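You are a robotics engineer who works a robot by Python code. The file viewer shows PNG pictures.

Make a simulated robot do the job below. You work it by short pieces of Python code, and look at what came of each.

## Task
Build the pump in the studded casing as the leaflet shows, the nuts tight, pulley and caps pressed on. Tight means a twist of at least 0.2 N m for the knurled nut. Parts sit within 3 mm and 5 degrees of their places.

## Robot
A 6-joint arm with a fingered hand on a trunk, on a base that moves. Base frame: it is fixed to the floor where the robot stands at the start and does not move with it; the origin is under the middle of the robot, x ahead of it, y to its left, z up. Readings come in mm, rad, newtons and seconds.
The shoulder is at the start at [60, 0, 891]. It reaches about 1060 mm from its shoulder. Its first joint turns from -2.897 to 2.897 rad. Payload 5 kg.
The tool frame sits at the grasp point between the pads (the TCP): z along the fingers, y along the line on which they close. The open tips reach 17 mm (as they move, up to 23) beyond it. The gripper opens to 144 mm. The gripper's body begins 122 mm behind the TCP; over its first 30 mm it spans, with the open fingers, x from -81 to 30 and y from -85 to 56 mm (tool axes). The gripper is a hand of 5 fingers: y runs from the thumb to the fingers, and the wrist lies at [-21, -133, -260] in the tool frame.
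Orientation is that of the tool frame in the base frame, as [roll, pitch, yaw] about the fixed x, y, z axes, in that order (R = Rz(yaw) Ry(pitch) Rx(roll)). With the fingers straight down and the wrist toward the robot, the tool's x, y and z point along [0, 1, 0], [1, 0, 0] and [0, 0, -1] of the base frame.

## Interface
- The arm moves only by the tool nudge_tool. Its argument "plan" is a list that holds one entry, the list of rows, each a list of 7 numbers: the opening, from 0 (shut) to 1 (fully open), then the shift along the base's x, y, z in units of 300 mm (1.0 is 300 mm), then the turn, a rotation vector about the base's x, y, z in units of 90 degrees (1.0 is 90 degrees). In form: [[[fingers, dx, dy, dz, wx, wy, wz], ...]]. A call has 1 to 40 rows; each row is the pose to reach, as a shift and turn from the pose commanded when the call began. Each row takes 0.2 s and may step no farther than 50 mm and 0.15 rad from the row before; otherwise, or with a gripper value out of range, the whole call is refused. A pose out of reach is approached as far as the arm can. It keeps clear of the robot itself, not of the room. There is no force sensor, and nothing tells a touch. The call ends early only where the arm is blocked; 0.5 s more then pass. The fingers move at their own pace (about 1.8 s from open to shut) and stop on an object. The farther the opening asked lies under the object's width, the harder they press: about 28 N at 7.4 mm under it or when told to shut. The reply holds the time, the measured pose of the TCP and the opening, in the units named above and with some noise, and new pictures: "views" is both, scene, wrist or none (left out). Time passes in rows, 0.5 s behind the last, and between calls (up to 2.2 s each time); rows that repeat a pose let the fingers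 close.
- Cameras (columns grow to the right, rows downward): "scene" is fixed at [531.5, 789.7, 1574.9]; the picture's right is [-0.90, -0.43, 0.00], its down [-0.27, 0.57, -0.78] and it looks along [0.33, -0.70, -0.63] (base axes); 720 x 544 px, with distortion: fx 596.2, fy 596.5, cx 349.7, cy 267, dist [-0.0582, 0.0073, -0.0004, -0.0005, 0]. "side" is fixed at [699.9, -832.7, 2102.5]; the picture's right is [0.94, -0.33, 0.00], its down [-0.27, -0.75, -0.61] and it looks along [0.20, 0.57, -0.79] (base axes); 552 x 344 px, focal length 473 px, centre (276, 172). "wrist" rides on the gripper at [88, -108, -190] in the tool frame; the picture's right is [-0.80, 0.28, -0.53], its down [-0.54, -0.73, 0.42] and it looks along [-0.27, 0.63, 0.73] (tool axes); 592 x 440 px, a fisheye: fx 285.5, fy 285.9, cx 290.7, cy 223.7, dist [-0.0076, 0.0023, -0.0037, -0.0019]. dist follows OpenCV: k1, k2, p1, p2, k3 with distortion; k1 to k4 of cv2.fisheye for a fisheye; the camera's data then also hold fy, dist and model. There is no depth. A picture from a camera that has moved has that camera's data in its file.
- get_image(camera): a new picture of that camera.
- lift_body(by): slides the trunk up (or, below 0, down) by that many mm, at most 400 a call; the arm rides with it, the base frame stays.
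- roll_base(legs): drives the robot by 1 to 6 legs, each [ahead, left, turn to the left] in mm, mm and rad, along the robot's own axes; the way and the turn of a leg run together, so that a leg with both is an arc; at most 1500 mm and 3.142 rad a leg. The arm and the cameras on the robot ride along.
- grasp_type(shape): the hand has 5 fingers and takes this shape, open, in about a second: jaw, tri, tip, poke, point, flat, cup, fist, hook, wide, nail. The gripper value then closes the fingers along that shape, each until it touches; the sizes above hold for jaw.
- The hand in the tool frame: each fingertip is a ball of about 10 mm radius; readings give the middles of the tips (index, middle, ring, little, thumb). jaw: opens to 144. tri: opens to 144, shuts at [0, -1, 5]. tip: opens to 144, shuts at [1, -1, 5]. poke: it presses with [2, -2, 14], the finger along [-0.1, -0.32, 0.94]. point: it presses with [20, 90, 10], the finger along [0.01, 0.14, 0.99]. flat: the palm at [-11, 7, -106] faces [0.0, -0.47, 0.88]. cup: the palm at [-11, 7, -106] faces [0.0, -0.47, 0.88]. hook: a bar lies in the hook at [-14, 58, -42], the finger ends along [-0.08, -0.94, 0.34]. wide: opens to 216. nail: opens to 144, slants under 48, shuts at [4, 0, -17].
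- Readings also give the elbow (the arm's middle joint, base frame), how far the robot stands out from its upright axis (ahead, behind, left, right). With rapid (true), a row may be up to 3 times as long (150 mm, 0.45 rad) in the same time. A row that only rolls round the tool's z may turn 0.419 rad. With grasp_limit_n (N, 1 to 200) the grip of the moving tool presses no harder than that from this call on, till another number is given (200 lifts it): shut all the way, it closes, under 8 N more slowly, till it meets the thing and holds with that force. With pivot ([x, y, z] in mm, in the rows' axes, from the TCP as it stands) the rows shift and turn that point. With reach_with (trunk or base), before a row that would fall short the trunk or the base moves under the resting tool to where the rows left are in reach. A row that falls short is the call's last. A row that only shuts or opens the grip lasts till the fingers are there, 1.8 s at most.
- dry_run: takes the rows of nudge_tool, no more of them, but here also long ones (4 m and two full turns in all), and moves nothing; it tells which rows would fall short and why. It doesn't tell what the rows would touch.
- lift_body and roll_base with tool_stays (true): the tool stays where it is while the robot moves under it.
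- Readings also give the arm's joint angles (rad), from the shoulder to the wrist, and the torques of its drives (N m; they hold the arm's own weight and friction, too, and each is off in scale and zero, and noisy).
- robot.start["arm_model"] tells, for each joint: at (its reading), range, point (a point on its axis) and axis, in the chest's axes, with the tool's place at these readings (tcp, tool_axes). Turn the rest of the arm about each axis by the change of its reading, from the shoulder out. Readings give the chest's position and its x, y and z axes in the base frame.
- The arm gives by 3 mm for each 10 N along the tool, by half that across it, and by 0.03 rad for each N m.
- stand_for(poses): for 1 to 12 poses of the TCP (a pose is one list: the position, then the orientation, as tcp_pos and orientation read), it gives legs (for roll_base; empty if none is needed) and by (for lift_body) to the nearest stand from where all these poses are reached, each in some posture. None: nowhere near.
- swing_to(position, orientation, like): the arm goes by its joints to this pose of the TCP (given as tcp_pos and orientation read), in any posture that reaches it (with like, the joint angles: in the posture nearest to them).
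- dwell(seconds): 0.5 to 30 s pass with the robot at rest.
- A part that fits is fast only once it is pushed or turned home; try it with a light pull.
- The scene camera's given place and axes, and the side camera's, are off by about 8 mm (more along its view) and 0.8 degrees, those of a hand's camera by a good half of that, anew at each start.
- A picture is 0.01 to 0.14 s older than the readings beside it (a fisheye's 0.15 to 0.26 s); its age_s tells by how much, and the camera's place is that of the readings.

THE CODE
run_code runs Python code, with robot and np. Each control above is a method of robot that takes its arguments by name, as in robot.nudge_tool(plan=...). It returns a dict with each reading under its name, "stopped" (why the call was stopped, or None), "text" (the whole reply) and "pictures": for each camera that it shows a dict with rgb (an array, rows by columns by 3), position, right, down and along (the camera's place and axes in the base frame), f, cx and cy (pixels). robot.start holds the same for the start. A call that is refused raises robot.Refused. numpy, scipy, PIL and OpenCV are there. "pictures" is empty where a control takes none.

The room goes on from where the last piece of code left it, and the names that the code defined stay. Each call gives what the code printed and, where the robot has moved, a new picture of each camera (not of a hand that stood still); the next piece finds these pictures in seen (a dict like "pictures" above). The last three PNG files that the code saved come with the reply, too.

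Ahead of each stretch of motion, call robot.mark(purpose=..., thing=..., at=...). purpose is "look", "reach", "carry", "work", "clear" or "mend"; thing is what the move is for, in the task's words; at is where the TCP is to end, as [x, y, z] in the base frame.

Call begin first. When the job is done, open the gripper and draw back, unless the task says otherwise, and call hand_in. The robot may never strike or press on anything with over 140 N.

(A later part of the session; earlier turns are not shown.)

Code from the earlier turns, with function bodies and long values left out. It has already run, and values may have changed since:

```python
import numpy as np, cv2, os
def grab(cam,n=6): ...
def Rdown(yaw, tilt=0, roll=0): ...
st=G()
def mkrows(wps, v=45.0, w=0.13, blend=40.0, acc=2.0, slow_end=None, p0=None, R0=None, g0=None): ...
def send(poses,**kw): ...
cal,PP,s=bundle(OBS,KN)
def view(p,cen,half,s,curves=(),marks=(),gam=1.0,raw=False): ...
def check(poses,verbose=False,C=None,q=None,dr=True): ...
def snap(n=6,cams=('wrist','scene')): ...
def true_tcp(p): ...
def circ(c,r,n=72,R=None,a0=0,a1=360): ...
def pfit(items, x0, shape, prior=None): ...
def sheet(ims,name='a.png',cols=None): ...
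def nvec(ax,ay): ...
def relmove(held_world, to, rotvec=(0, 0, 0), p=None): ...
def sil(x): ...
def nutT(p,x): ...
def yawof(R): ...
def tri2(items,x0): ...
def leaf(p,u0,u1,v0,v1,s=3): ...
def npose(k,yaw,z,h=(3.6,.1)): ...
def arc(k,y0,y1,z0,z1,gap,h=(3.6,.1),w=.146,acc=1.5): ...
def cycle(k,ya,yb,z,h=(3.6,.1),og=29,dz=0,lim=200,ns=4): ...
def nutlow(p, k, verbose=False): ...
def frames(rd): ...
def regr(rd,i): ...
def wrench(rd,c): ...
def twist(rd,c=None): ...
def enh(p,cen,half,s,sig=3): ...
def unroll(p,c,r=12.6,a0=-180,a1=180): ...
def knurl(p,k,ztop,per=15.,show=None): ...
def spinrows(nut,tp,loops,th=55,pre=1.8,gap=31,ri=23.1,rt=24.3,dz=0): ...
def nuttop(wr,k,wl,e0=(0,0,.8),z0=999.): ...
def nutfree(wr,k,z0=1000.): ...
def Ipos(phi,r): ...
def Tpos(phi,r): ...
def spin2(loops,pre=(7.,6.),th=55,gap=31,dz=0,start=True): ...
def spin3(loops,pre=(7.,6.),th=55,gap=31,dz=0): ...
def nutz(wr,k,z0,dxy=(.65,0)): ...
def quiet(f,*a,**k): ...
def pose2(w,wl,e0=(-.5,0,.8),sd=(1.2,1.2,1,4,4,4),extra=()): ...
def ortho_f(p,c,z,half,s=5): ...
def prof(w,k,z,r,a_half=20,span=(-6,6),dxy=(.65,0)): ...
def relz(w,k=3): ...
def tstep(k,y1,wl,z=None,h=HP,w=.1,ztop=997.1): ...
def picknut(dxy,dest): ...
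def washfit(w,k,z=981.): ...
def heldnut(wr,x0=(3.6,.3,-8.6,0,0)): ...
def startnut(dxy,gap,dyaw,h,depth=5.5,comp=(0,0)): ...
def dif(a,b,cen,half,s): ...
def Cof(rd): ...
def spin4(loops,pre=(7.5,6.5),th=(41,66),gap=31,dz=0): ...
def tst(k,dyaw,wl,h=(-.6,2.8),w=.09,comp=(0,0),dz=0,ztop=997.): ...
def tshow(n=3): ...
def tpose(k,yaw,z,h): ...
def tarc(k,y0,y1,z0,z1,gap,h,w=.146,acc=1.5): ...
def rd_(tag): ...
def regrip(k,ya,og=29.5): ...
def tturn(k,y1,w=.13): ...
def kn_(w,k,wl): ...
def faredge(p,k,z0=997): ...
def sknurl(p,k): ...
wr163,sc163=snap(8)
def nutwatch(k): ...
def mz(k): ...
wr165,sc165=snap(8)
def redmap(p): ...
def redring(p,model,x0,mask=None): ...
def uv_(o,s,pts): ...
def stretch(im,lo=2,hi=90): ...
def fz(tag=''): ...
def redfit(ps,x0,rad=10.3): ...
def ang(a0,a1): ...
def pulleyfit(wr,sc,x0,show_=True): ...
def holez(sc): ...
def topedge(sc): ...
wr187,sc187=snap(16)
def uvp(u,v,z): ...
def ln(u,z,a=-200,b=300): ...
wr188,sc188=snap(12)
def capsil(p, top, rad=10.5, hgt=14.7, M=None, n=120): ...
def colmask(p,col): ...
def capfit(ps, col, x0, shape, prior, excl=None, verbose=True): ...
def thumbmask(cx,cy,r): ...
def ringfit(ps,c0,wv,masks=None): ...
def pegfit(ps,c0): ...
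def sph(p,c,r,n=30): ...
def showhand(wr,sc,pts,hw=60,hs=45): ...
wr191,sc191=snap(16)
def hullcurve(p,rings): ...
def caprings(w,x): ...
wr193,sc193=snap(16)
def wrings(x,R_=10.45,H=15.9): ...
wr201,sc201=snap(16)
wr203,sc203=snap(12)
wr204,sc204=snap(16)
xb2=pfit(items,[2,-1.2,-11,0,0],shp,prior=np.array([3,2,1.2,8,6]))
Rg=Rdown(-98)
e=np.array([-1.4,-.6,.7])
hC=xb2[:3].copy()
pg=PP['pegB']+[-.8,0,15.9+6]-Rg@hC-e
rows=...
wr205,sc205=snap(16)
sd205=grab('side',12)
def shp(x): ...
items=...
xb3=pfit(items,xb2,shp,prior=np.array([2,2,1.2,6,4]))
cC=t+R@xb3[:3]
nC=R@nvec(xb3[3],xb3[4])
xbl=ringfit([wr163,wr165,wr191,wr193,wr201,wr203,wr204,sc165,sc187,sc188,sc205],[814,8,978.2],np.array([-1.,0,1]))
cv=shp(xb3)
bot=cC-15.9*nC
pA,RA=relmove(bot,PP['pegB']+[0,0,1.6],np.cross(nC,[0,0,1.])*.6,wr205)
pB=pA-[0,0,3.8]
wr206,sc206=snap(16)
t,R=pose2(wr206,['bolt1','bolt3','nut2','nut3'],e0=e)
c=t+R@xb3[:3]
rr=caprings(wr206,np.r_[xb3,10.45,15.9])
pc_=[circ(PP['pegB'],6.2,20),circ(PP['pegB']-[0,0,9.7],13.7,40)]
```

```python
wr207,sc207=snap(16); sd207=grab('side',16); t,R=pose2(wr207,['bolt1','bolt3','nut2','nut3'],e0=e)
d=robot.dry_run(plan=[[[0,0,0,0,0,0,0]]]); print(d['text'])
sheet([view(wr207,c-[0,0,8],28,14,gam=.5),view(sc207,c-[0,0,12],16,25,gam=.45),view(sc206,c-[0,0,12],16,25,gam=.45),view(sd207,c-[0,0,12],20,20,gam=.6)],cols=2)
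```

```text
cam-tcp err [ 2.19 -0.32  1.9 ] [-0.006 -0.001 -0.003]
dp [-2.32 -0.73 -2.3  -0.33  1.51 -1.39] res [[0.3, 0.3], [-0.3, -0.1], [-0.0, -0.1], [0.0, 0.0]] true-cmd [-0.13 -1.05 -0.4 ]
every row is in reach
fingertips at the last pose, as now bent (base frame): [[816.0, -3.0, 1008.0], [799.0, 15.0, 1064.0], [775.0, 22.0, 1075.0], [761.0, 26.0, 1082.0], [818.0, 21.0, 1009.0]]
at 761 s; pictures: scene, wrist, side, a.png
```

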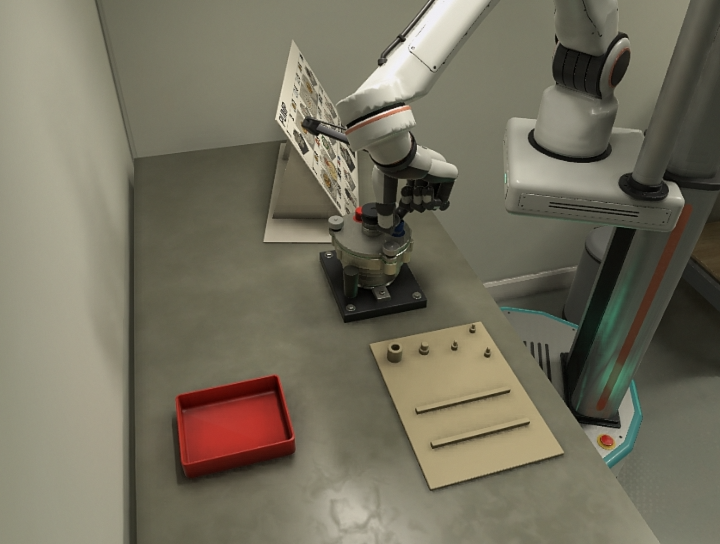

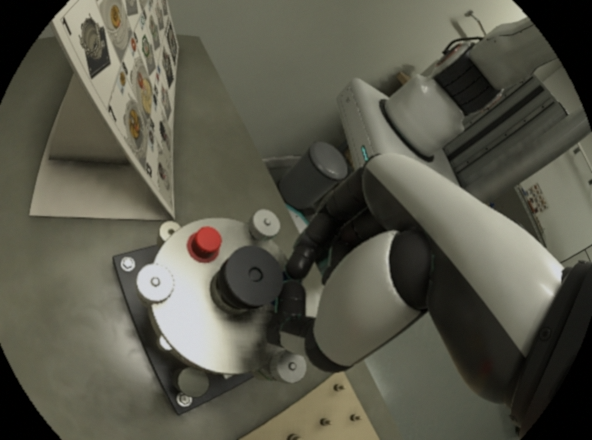

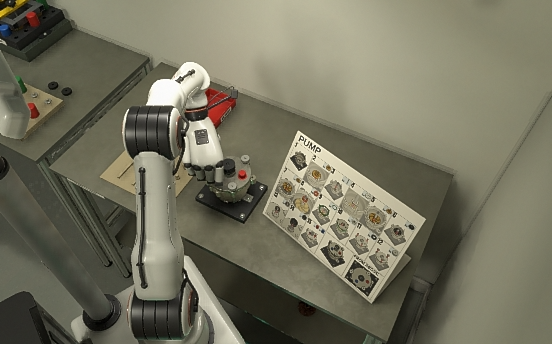

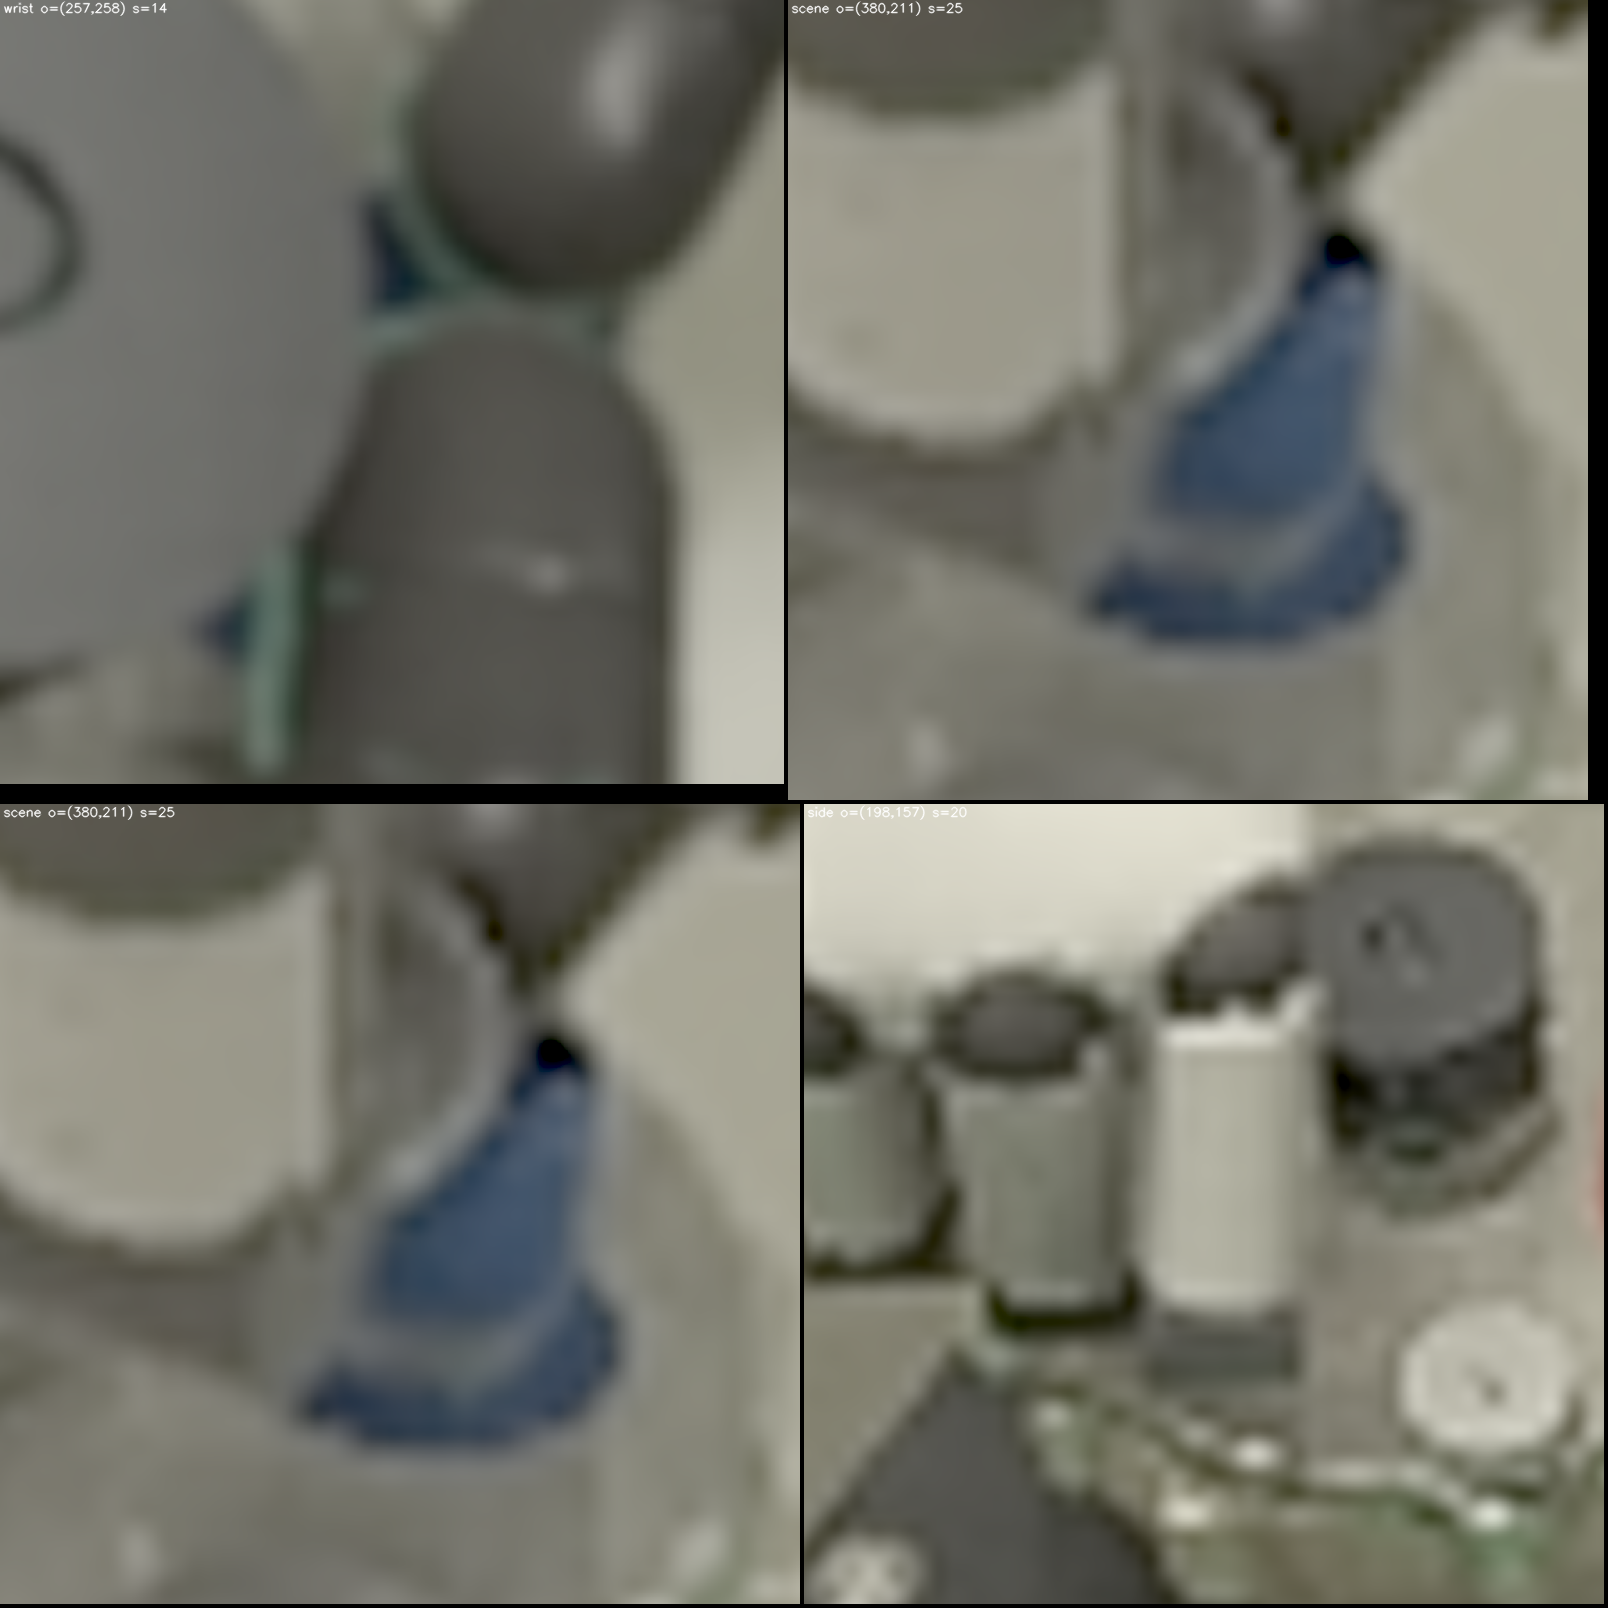

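```python
robot.mark(purpose="mend",thing="blue cap",at=[float(v) for v in st.p])
p0=st.p.copy()
r=send([(p0+[0,0,.5],st.R,9),(p0+[0,0,1.],st.R,16),(p0+[0,0,1.],st.R,24)]); fz()
wr208,sc208=snap(16); t,R=pose2(wr208,['bolt1','bolt3','nut2','nut3'],e0=e)
xB=np.r_[PP['pegB'][:2],994.3,0,0]; r1=wrings(xB)
sheet([view(wr208,c-[0,0,8],28,14,curves=[hullcurve(wr208,r1[:3])[::5]],gam=.5),view(sc208,c-[0,0,12],16,25,curves=[hullcurve(sc208,r1[:3])[::5]],gam=.45)],cols=2)
```

```text
t 762.4 tcp [813.0, 8.5, 990.1] yaw -98.4 gap 23.4 q [-0.96  0.62  1.54 -0.79  1.98  2.34] tq [ -0.2 -20.1 -15.2  -0.4   0.9   0.1] chest 1180.9 tips [2.6, 22.3, -16.1] [-12.4, -5.7, -66.6] [2.6, -23.3, -19.0]
  rows 3 err [ 1.3  0.2 -0.3] [-0.006 -0.001 -0.008]
     F [0.1 0.5 1.5] tips [[4.0, 23.0, -16.4], [3.7, -22.4, -18.6]] d 45.5
  cam-tcp err [0.69 0.7  2.24] [-0.003  0.001 -0.005]
dp [-1.78 -1.11 -2.64 -2.92  0.11 -4.76] res [[0.0, 0.3], [-0.0, -0.6], [-0.1, 0.3], [0.2, -0.1]] true-cmd [-1.09 -0.42 -0.39]
at 762 s; pictures: scene, wrist, side, a.png
```

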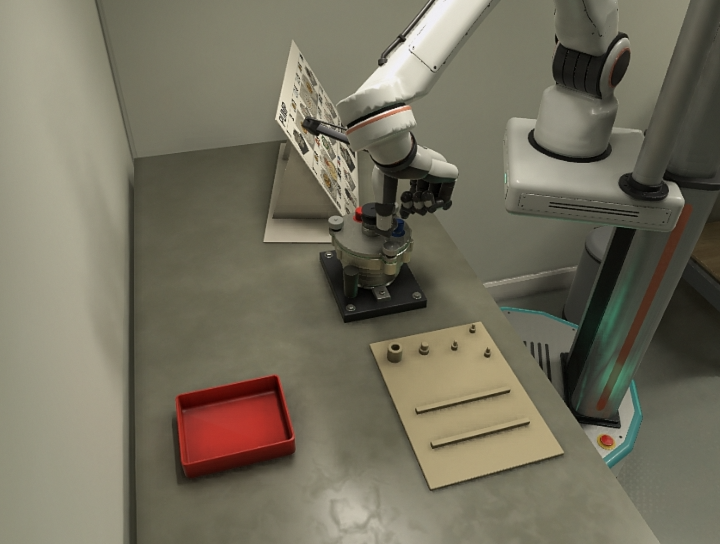

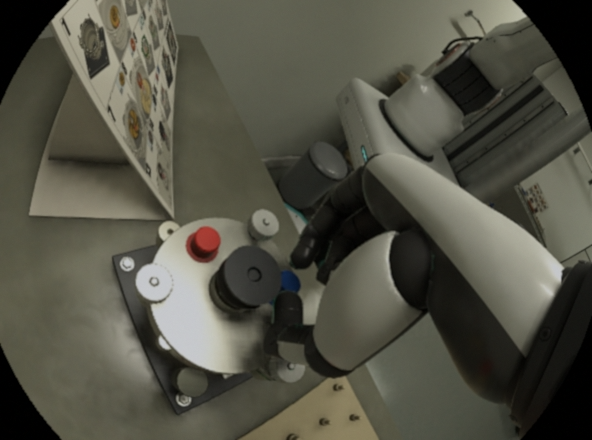

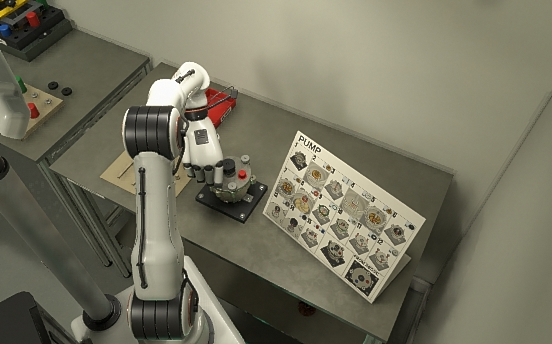

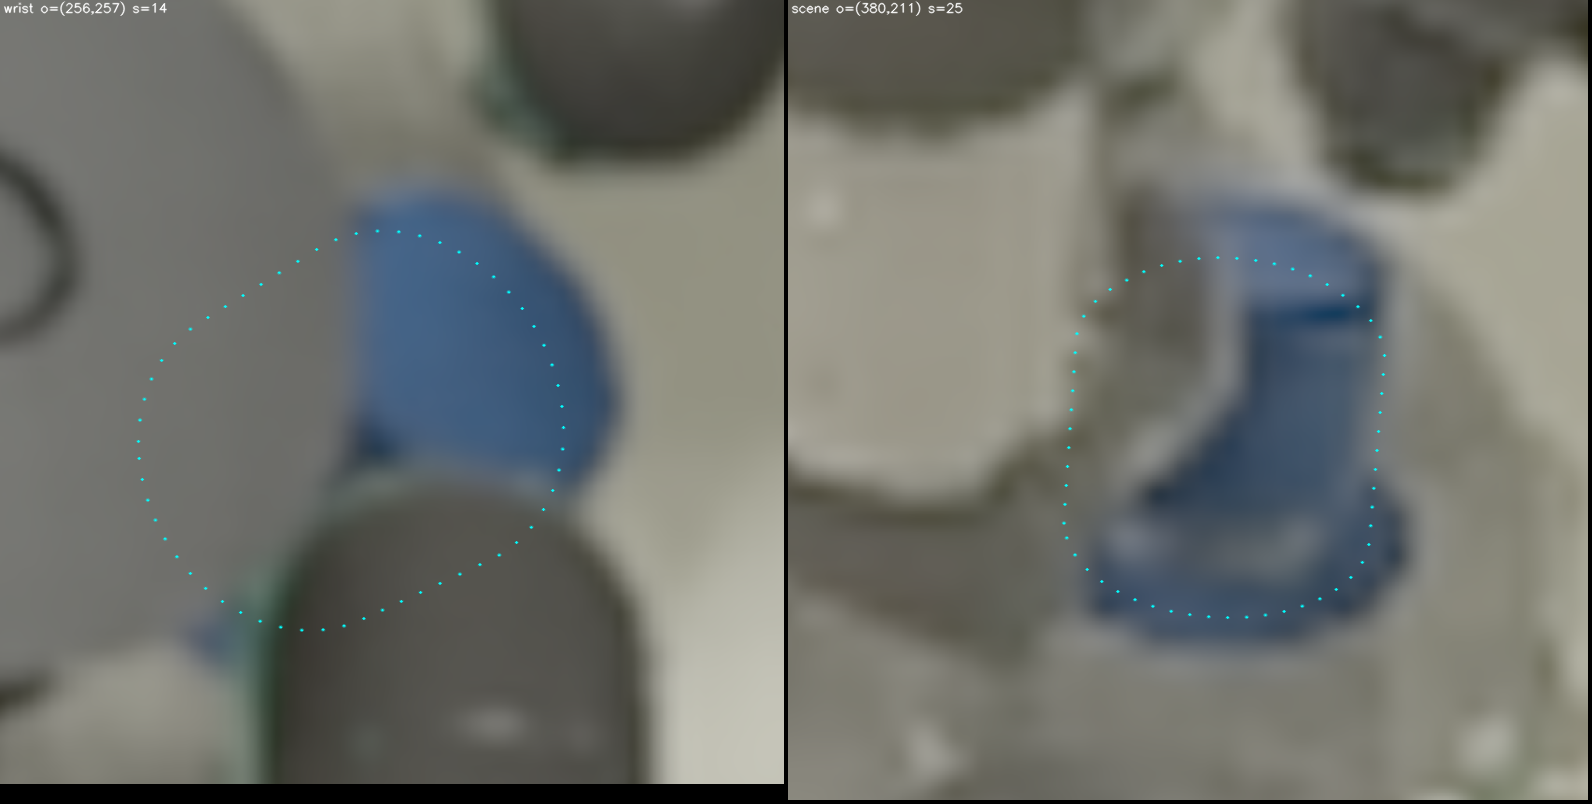

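```python
def shp(x):
    r1=wrings(x); return [hullcurve(wr208,r1[:3]),hullcurve(sc208,r1[:3]),r1[3],r1[1]]
items=[(wr208,0,uv_((256,257),14,[(430,178),(360,203),(520,215),(590,300),(622,400),(590,490)])),
       (wr208,3,uv_((256,257),14,[(385,438)])),
       (sc208,1,uv_((380,211),25,[(462,190),(562,222),(602,270),(597,400),(575,475),(462,520),(382,505)])),
       (sc208,2,uv_((380,211),25,[(502,312)]))]
xB2=pfit(items,[814,7,999,0,-5],shp,prior=np.array([3,3,5,10,10]))
cv=shp(xB2); t,R=true_tcp(wr208); nB=np.array([np.tan(np.radians(xB2[3])),np.tan(np.radians(xB2[4])),1]); nB/=np.linalg.norm(nB); print('in tool',R.T@(xB2[:3]-t),'bottom',xB2[:3]-15.9*nB,'peg',PP['pegB'])
sheet([view(wr208,c-[0,0,8],28,14,curves=[cv[0][::5],cv[3][::3]],gam=.5),view(sc208,c-[0,0,12],16,25,curves=[cv[1][::5],cv[2][::3]]+pc_,gam=.45)],cols=2)
```

```text
pfit [ 813.88    5.97 1000.91   -2.19  -11.19] res [-0.4  0.  -0.2  0.3  0.1 -0.3  0.1  0.2  0.1  0.3 -0.4 -0.1  0.1  0.2 -0.1 -0.  -0.1  0.1 -0.1 -0.2]
in tool [  3.806   1.465 -10.778] bottom [814.474   9.051 985.322] peg [814.    7.8 987.8]
at 762 s; pictures: a.png
```

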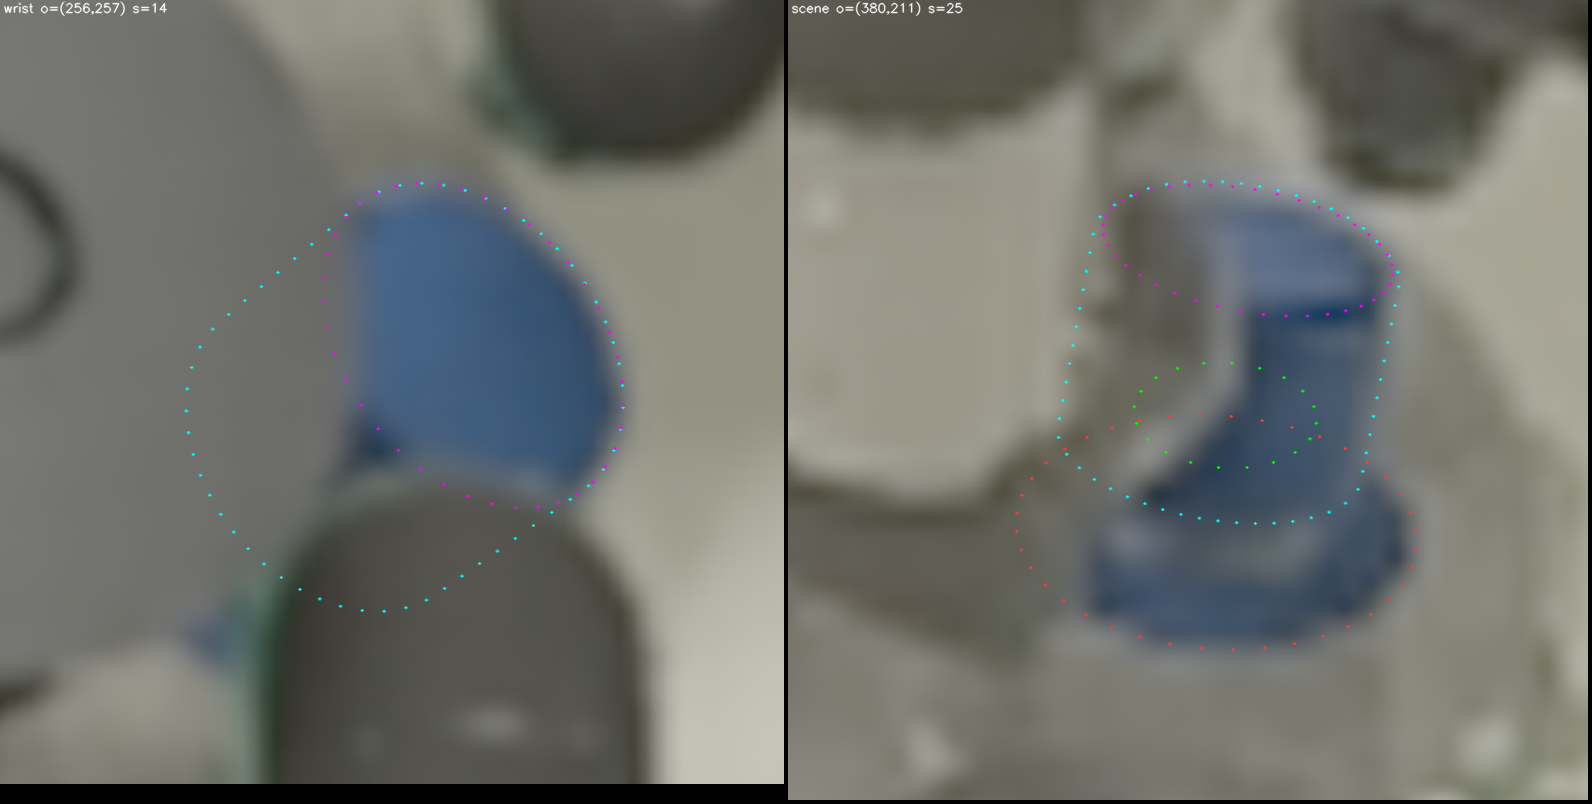

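```python
wr209,sc209=snap(6)
fz('now')
print(st.p,yawof(st.R),st.gap)
xT=[813.9,6.0,1000.9,-2,-11]
sheet([view(wr209,[814,7.8,992],60,7,gam=.8),view(wr209,[814,7.8,992],60,7,[hullcurve(wr209,wrings(xT)[:3]),hullcurve(wr209,wrings(xB)[:3])],gam=.8),view(sc209,[814,7.8,992],36,11,gam=.8),view(sc209,[814,7.8,992],36,11,[hullcurve(sc209,wrings(xT)[:3]),hullcurve(sc209,wrings(xB)[:3])],gam=.8)],cols=2)
```

```text
cam-tcp err [0.69 0.7  2.24] [-0.003  0.001 -0.005]
    now F [0.1 0.5 1.5] tips [[4.0, 23.0, -16.4], [3.7, -22.4, -18.6]] d 45.5
[811.698   8.256 990.412] -98.00227990596944 24
at 762 s; pictures: scene, wrist, side, a.png
```

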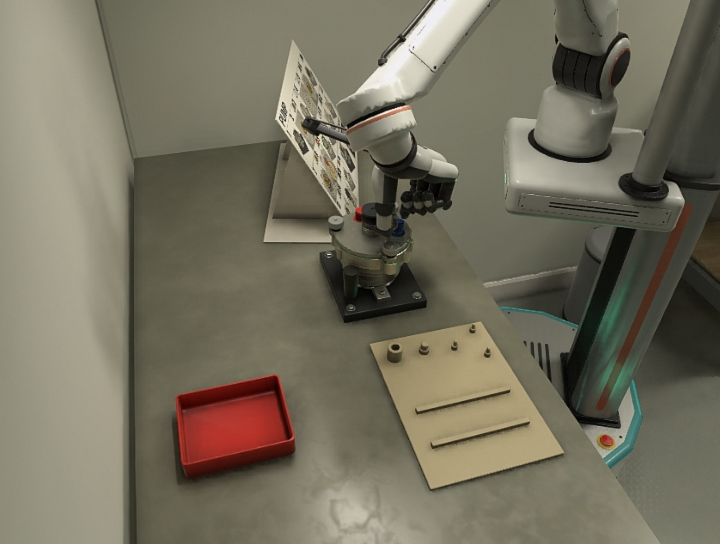

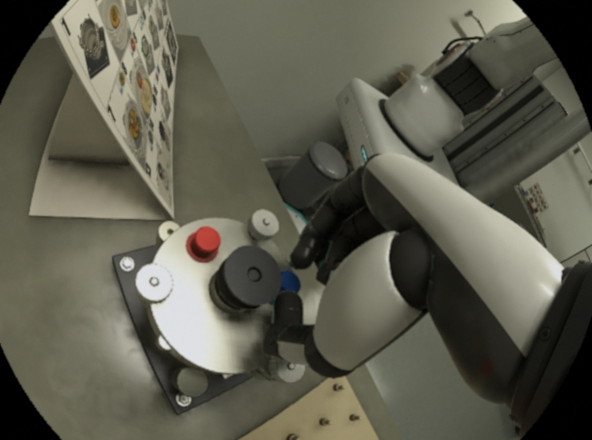

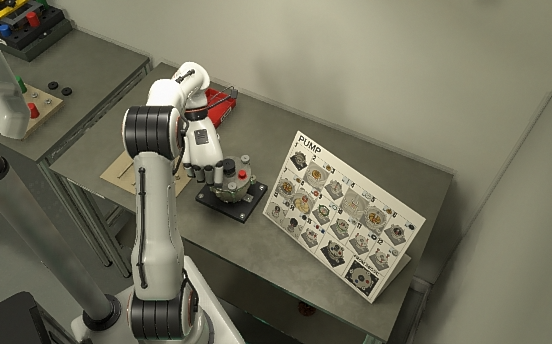

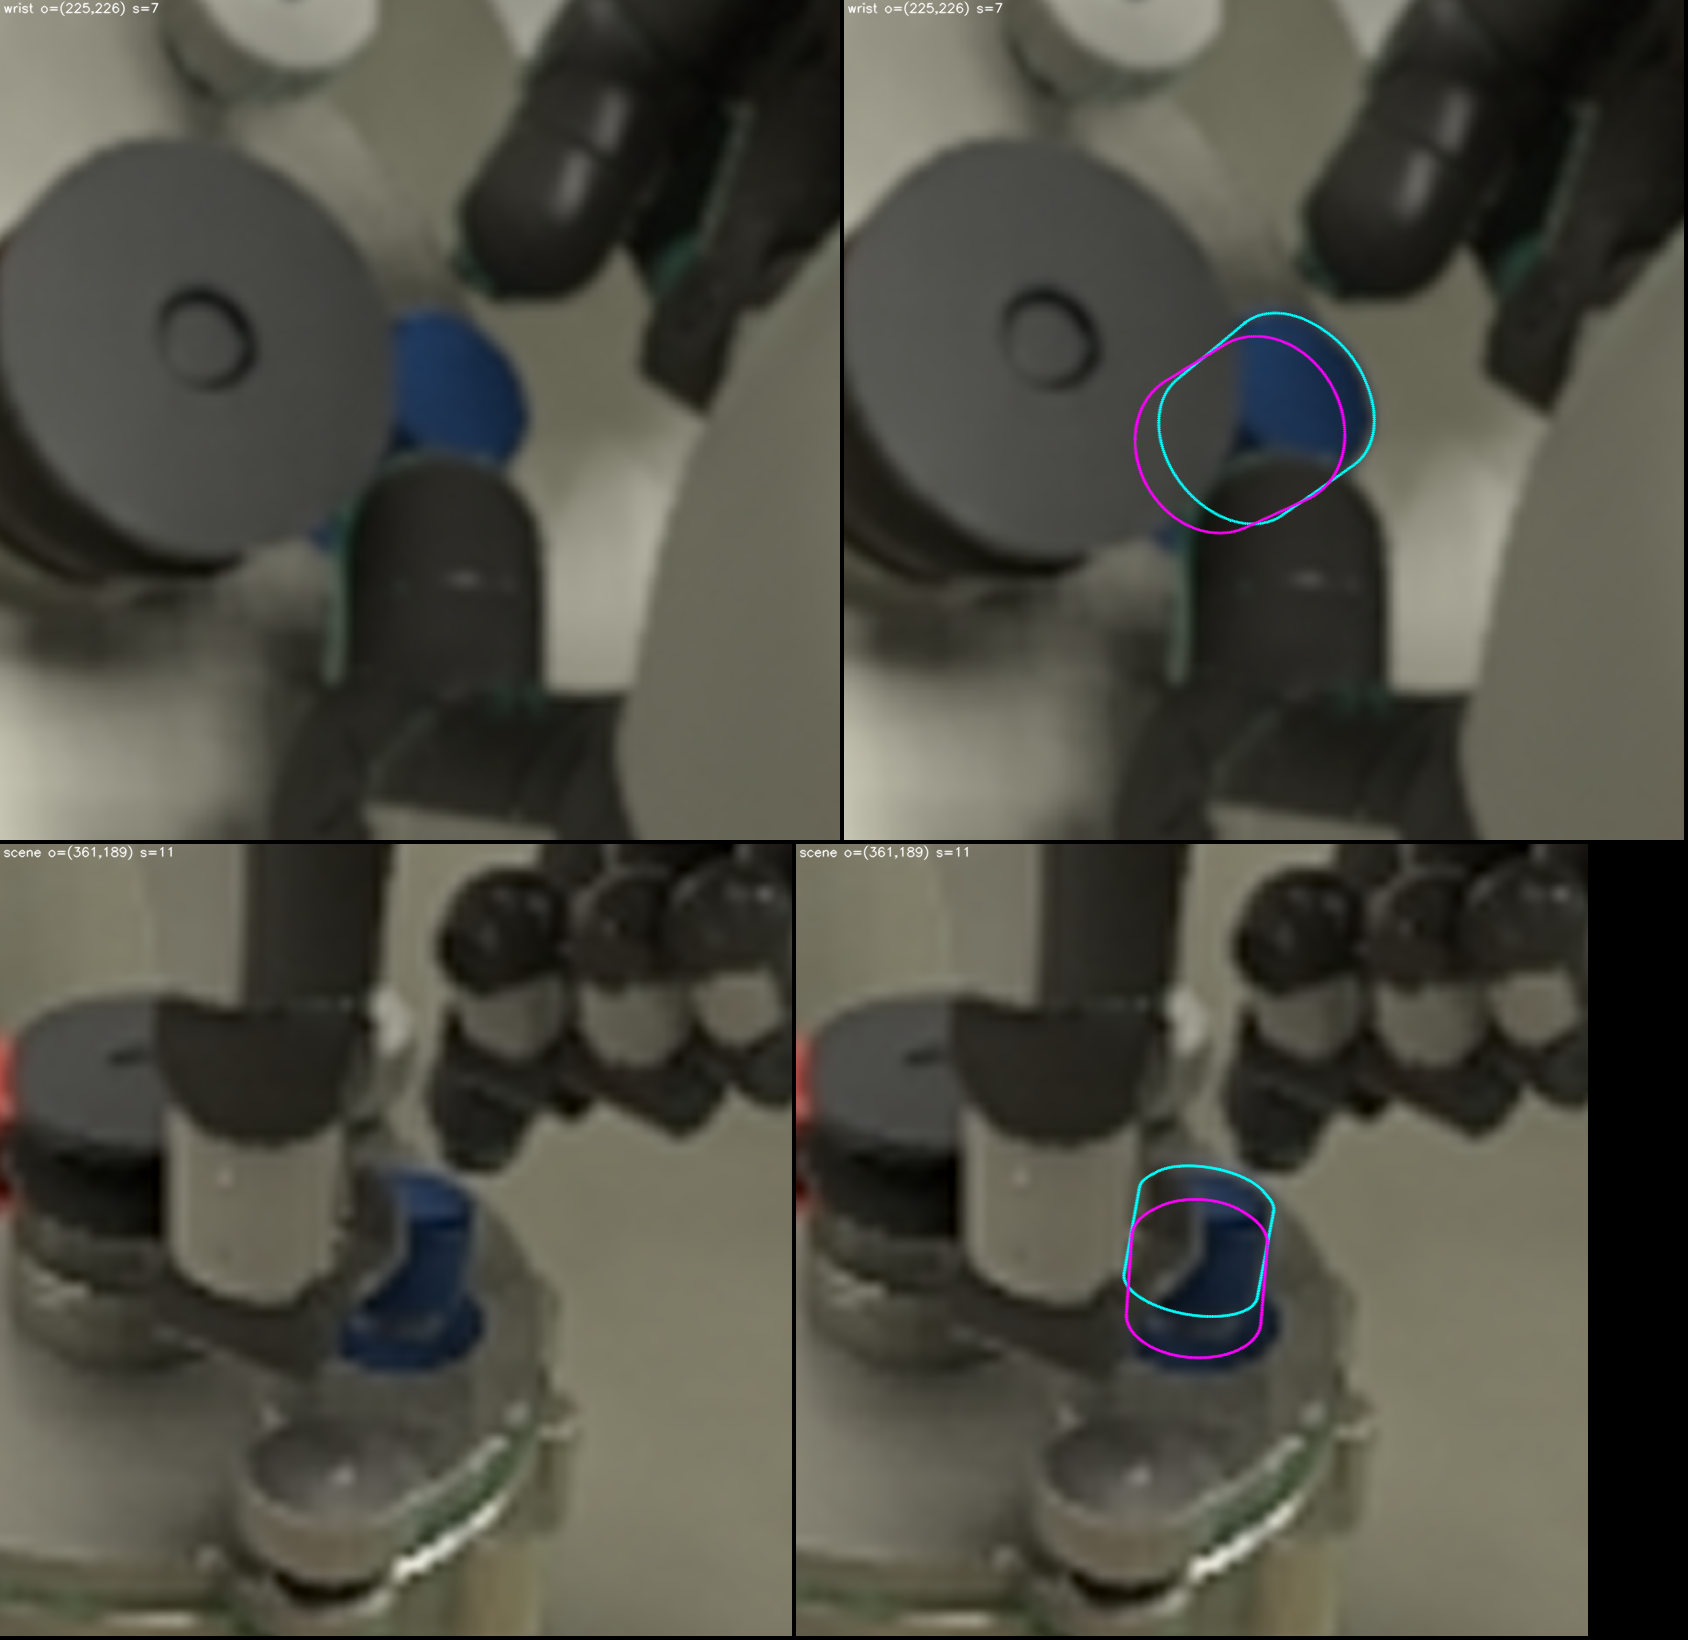

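```python
p0=st.p.copy(); ty=st.R[:,1].copy(); tx=st.R[:,0].copy()
rows=[(p0-ty*s+np.array([0,0,-d]),st.R,24) for s,d in [(0.3,1.8),(1.0,3.5),(1.8,3.8),(2.6,3.8),(3.3,3.8)]]
robot.mark(purpose='mend',thing='blue cap',at=[float(v) for v in rows[-1][0]])
send(rows)
fz('nudged')
wr210,sc210=snap(6)
sheet([view(wr210,[814,7.8,992],60,7,gam=.8),view(wr210,[814,7.8,992],60,7,[hullcurve(wr210,wrings(xT)[:3]),hullcurve(wr210,wrings(xB)[:3])],gam=.8),view(sc210,[814,7.8,992],36,11,gam=.8),view(sc210,[814,7.8,992],36,11,[hullcurve(sc210,wrings(xT)[:3]),hullcurve(sc210,wrings(xB)[:3])],gam=.8)],cols=2)
```

```text
t 763.8 tcp [813.1, 11.8, 988.4] yaw -98.4 gap 22.9 q [-0.96  0.63  1.53 -0.79  1.98  2.34] tq [ -0.  -19.5 -15.   -0.5   0.9  -0. ] chest 1180.9 tips [3.4, 24.0, -14.7] [-12.4, -5.7, -66.6] [2.6, -23.3, -19.0]
  rows 5 err [0.9 0.3 1.8] [-0.006 -0.001 -0.008]
    nudged F [-0.  -0.7  0.7] tips [[3.5, 23.4, -15.2], [3.2, -23.0, -18.4]] d 46.5
  cam-tcp err [0.28 1.37 1.66] [-0.005  0.001 -0.005]
at 764 s; pictures: scene, wrist, side, a.png
```

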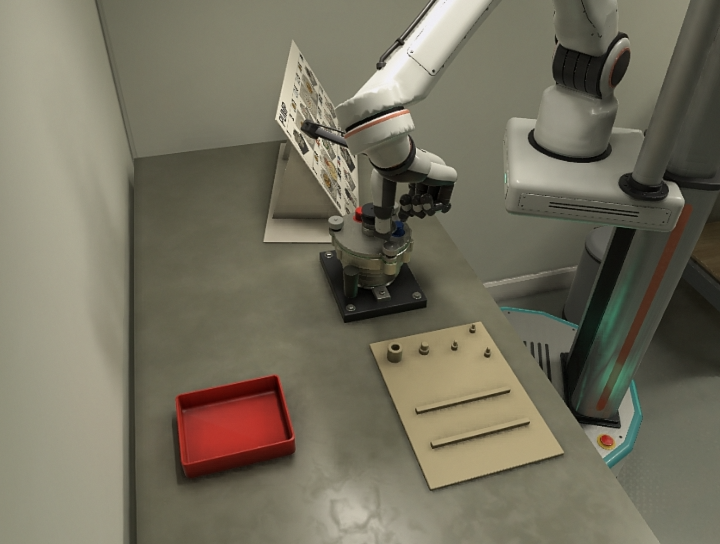

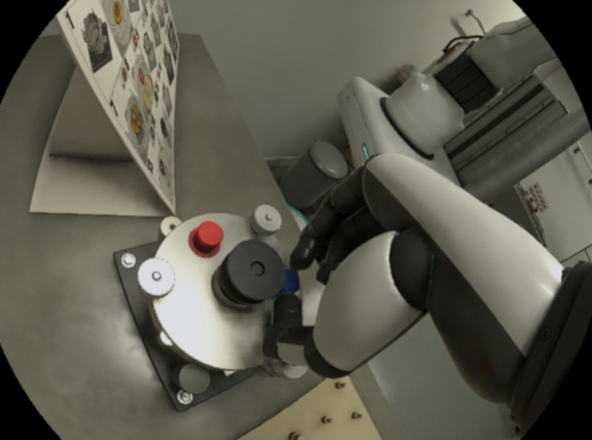

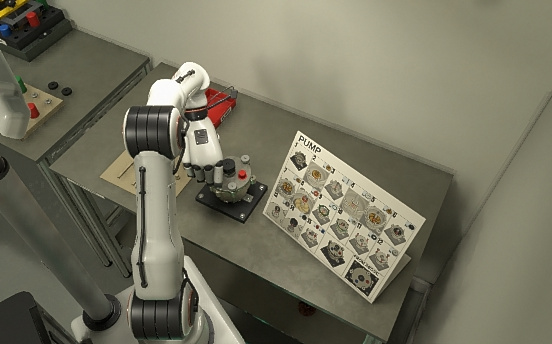

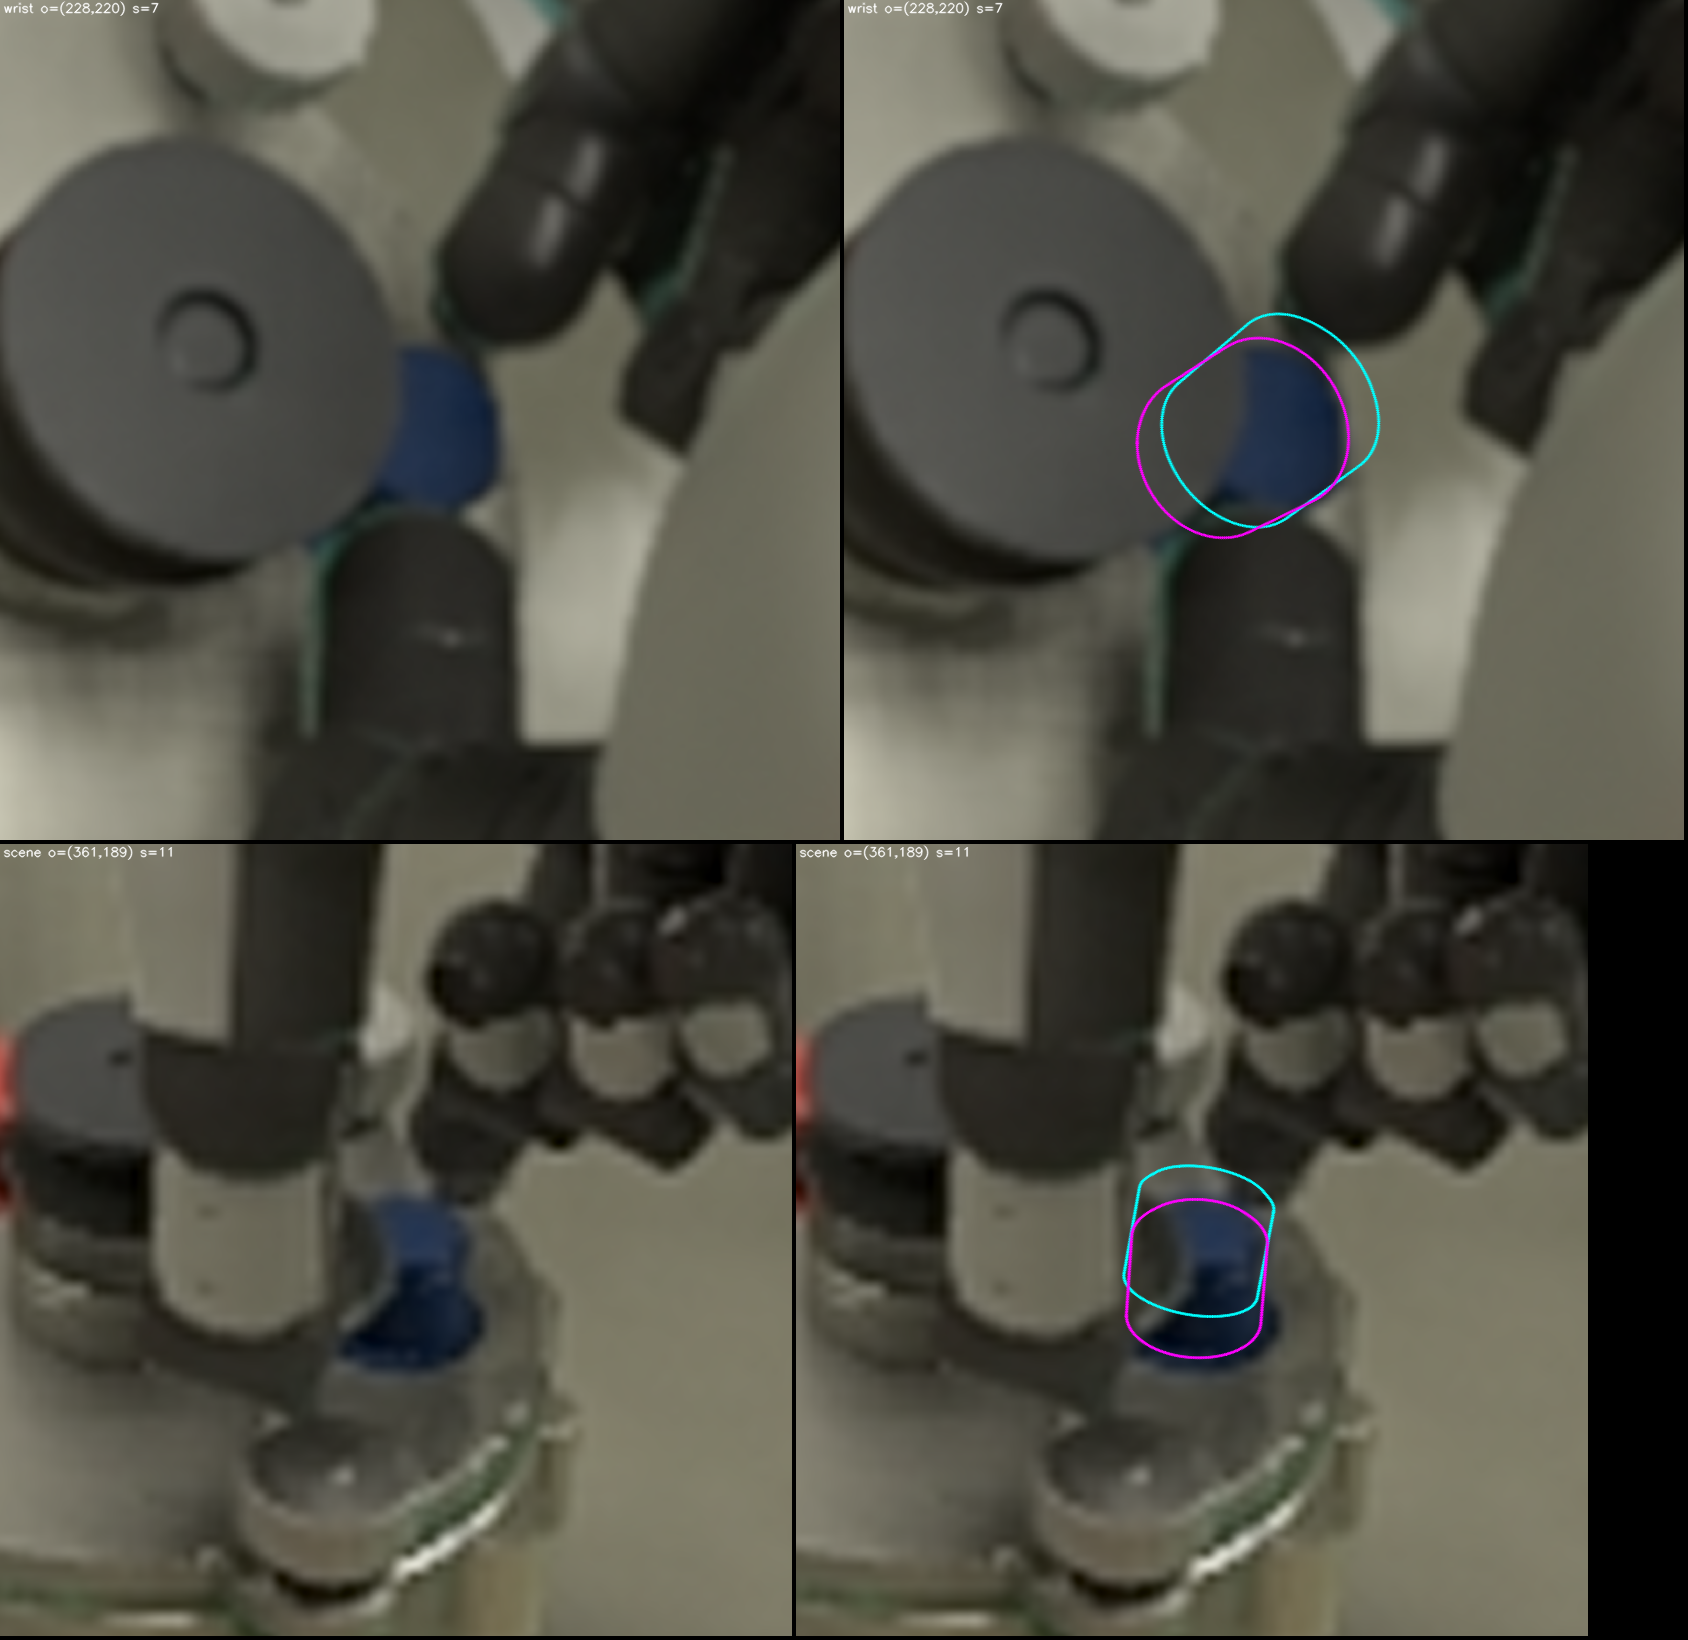

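```python
print(true_tcp(wr210)[0], st.p)
sheet([view(wr210,[814,7.8,992],30,14,gam=.7),view(wr210,[814,7.8,992],30,14,[wrings(xB)[3]],gam=.7),view(sc210,[814,7.8,990],20,20,gam=.6),view(sc210,[814,7.8,990],20,20,[wrings(xB)[3],wrings(xB)[2]],gam=.6)],cols=2)
```

```text
[812.439  12.898 988.258] [812.157  11.524 986.602]
at 764 s; pictures: a.png
```

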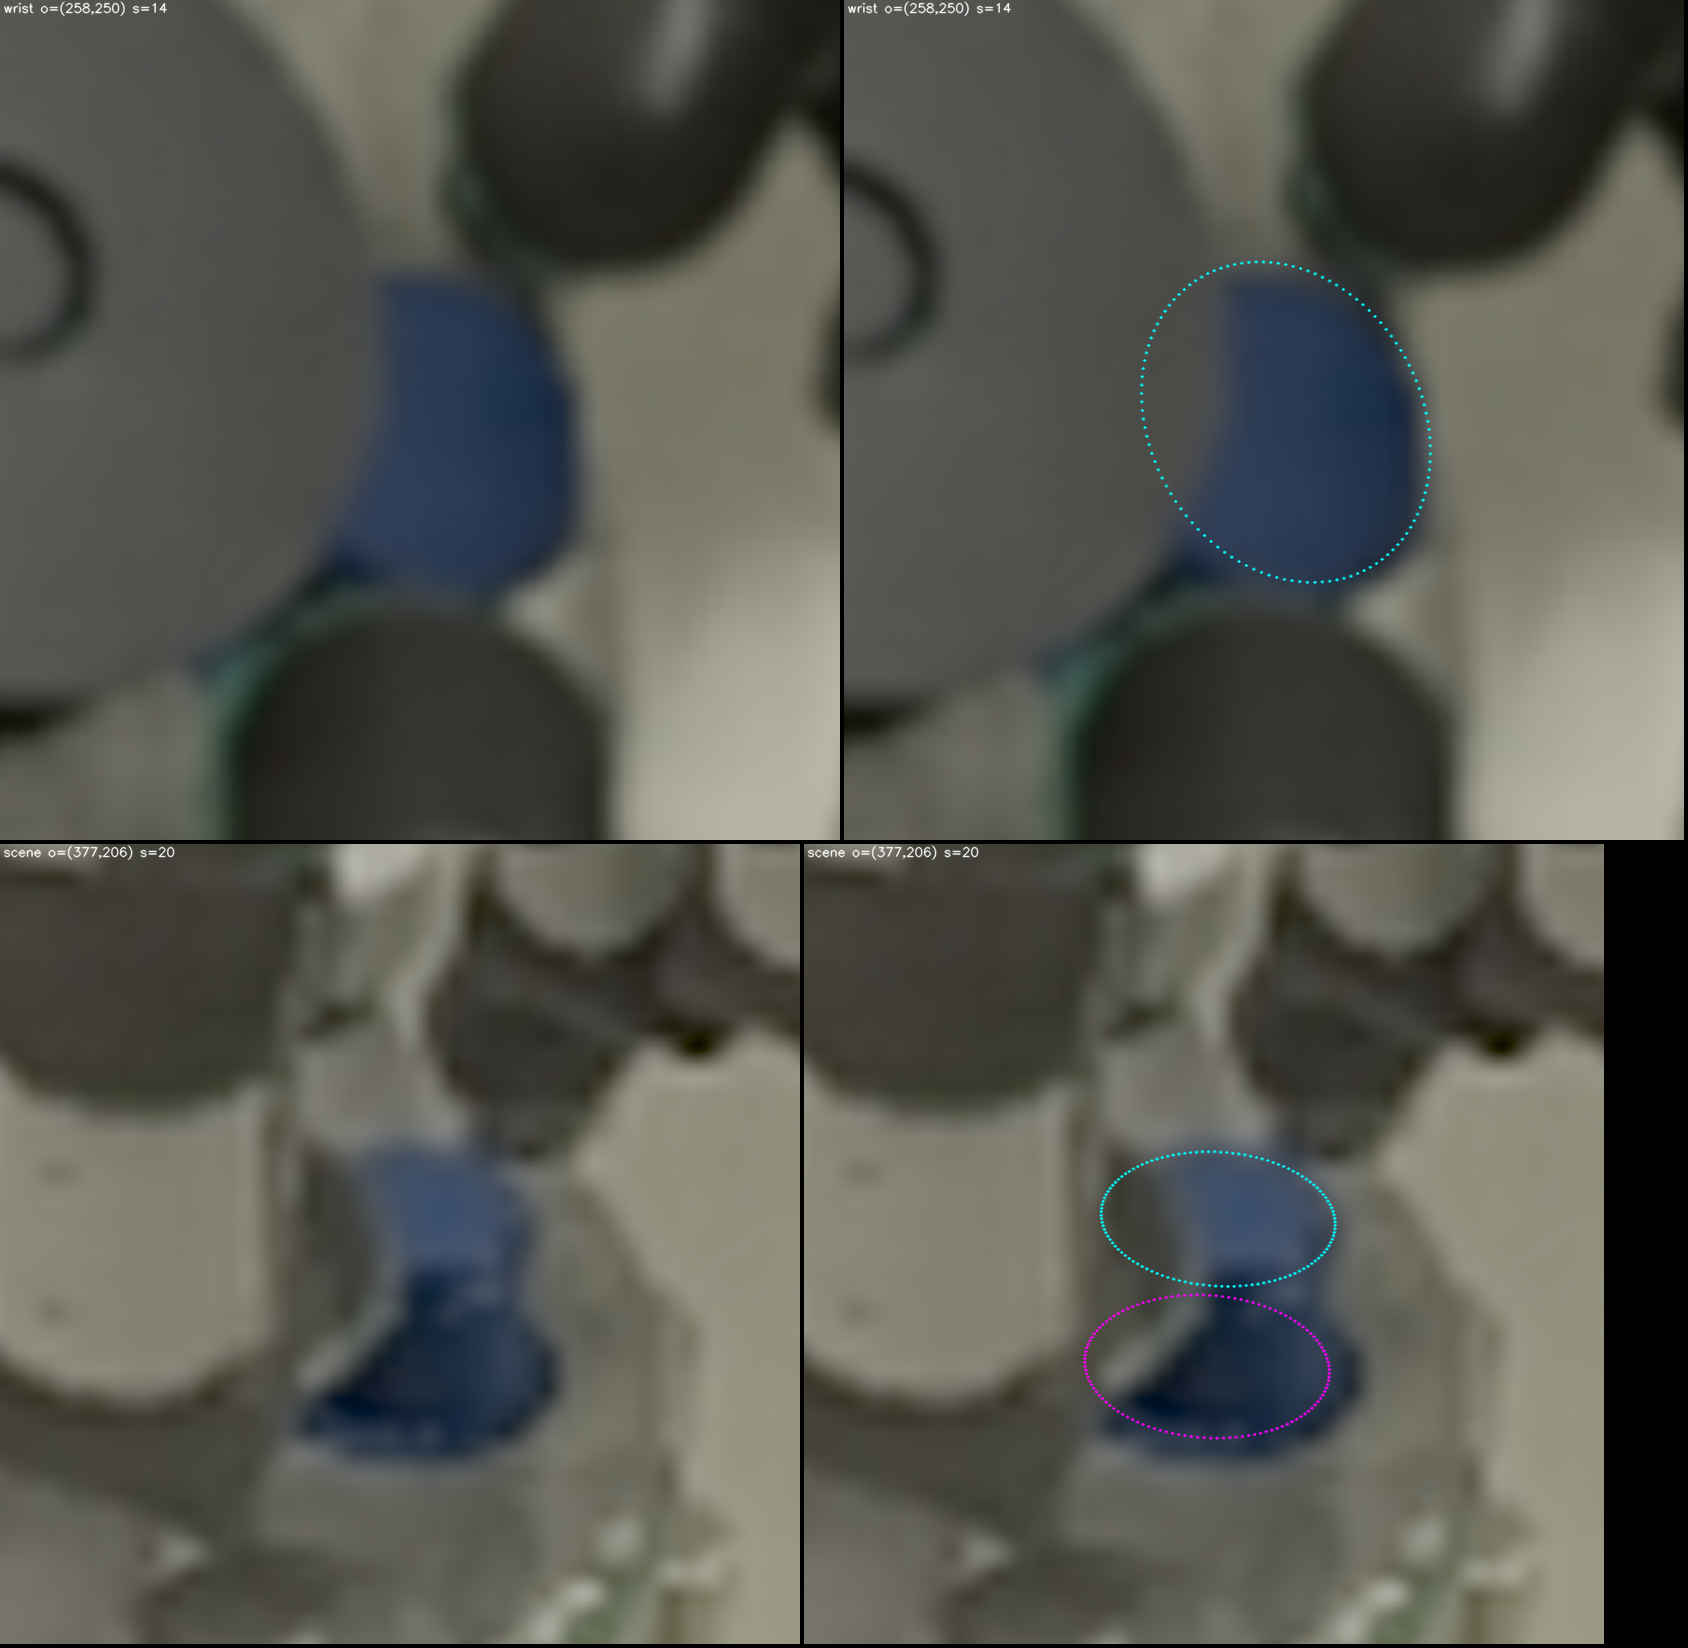

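```python
t_,R_=pose2(wr210,['bolt1','bolt3','nut2','nut3'],e0=e)
print(t_,st.p,t_-st.p)
for z in (994.3,995.3):
    print(z,(np.array([814,7.8,z])-t_)@R_)
xB2=[814,7.8,995.3,0,0]
sheet([view(wr210,[814,7.8,992],30,14,[wrings(xB)[3],wrings(xB2)[3]],gam=.7),view(sc210,[814,7.8,990],20,20,[wrings(xB)[3],wrings(xB2)[3]],gam=.6)],cols=2)
```

```text
dp [-1.84 -2.07 -1.89 -1.61 -0.07 -4.17] res [[0.0, 0.3], [-0.1, -0.5], [-0.1, 0.2], [0.2, -0.1]] true-cmd [-1.56 -0.69 -0.23]
[810.602  10.83  986.372] [812.157  11.524 986.602] [-1.555 -0.694 -0.23 ]
994.3 [ 4.028  2.569 -7.794]
995.3 [ 4.056  2.579 -8.794]
at 764 s; pictures: a.png
```

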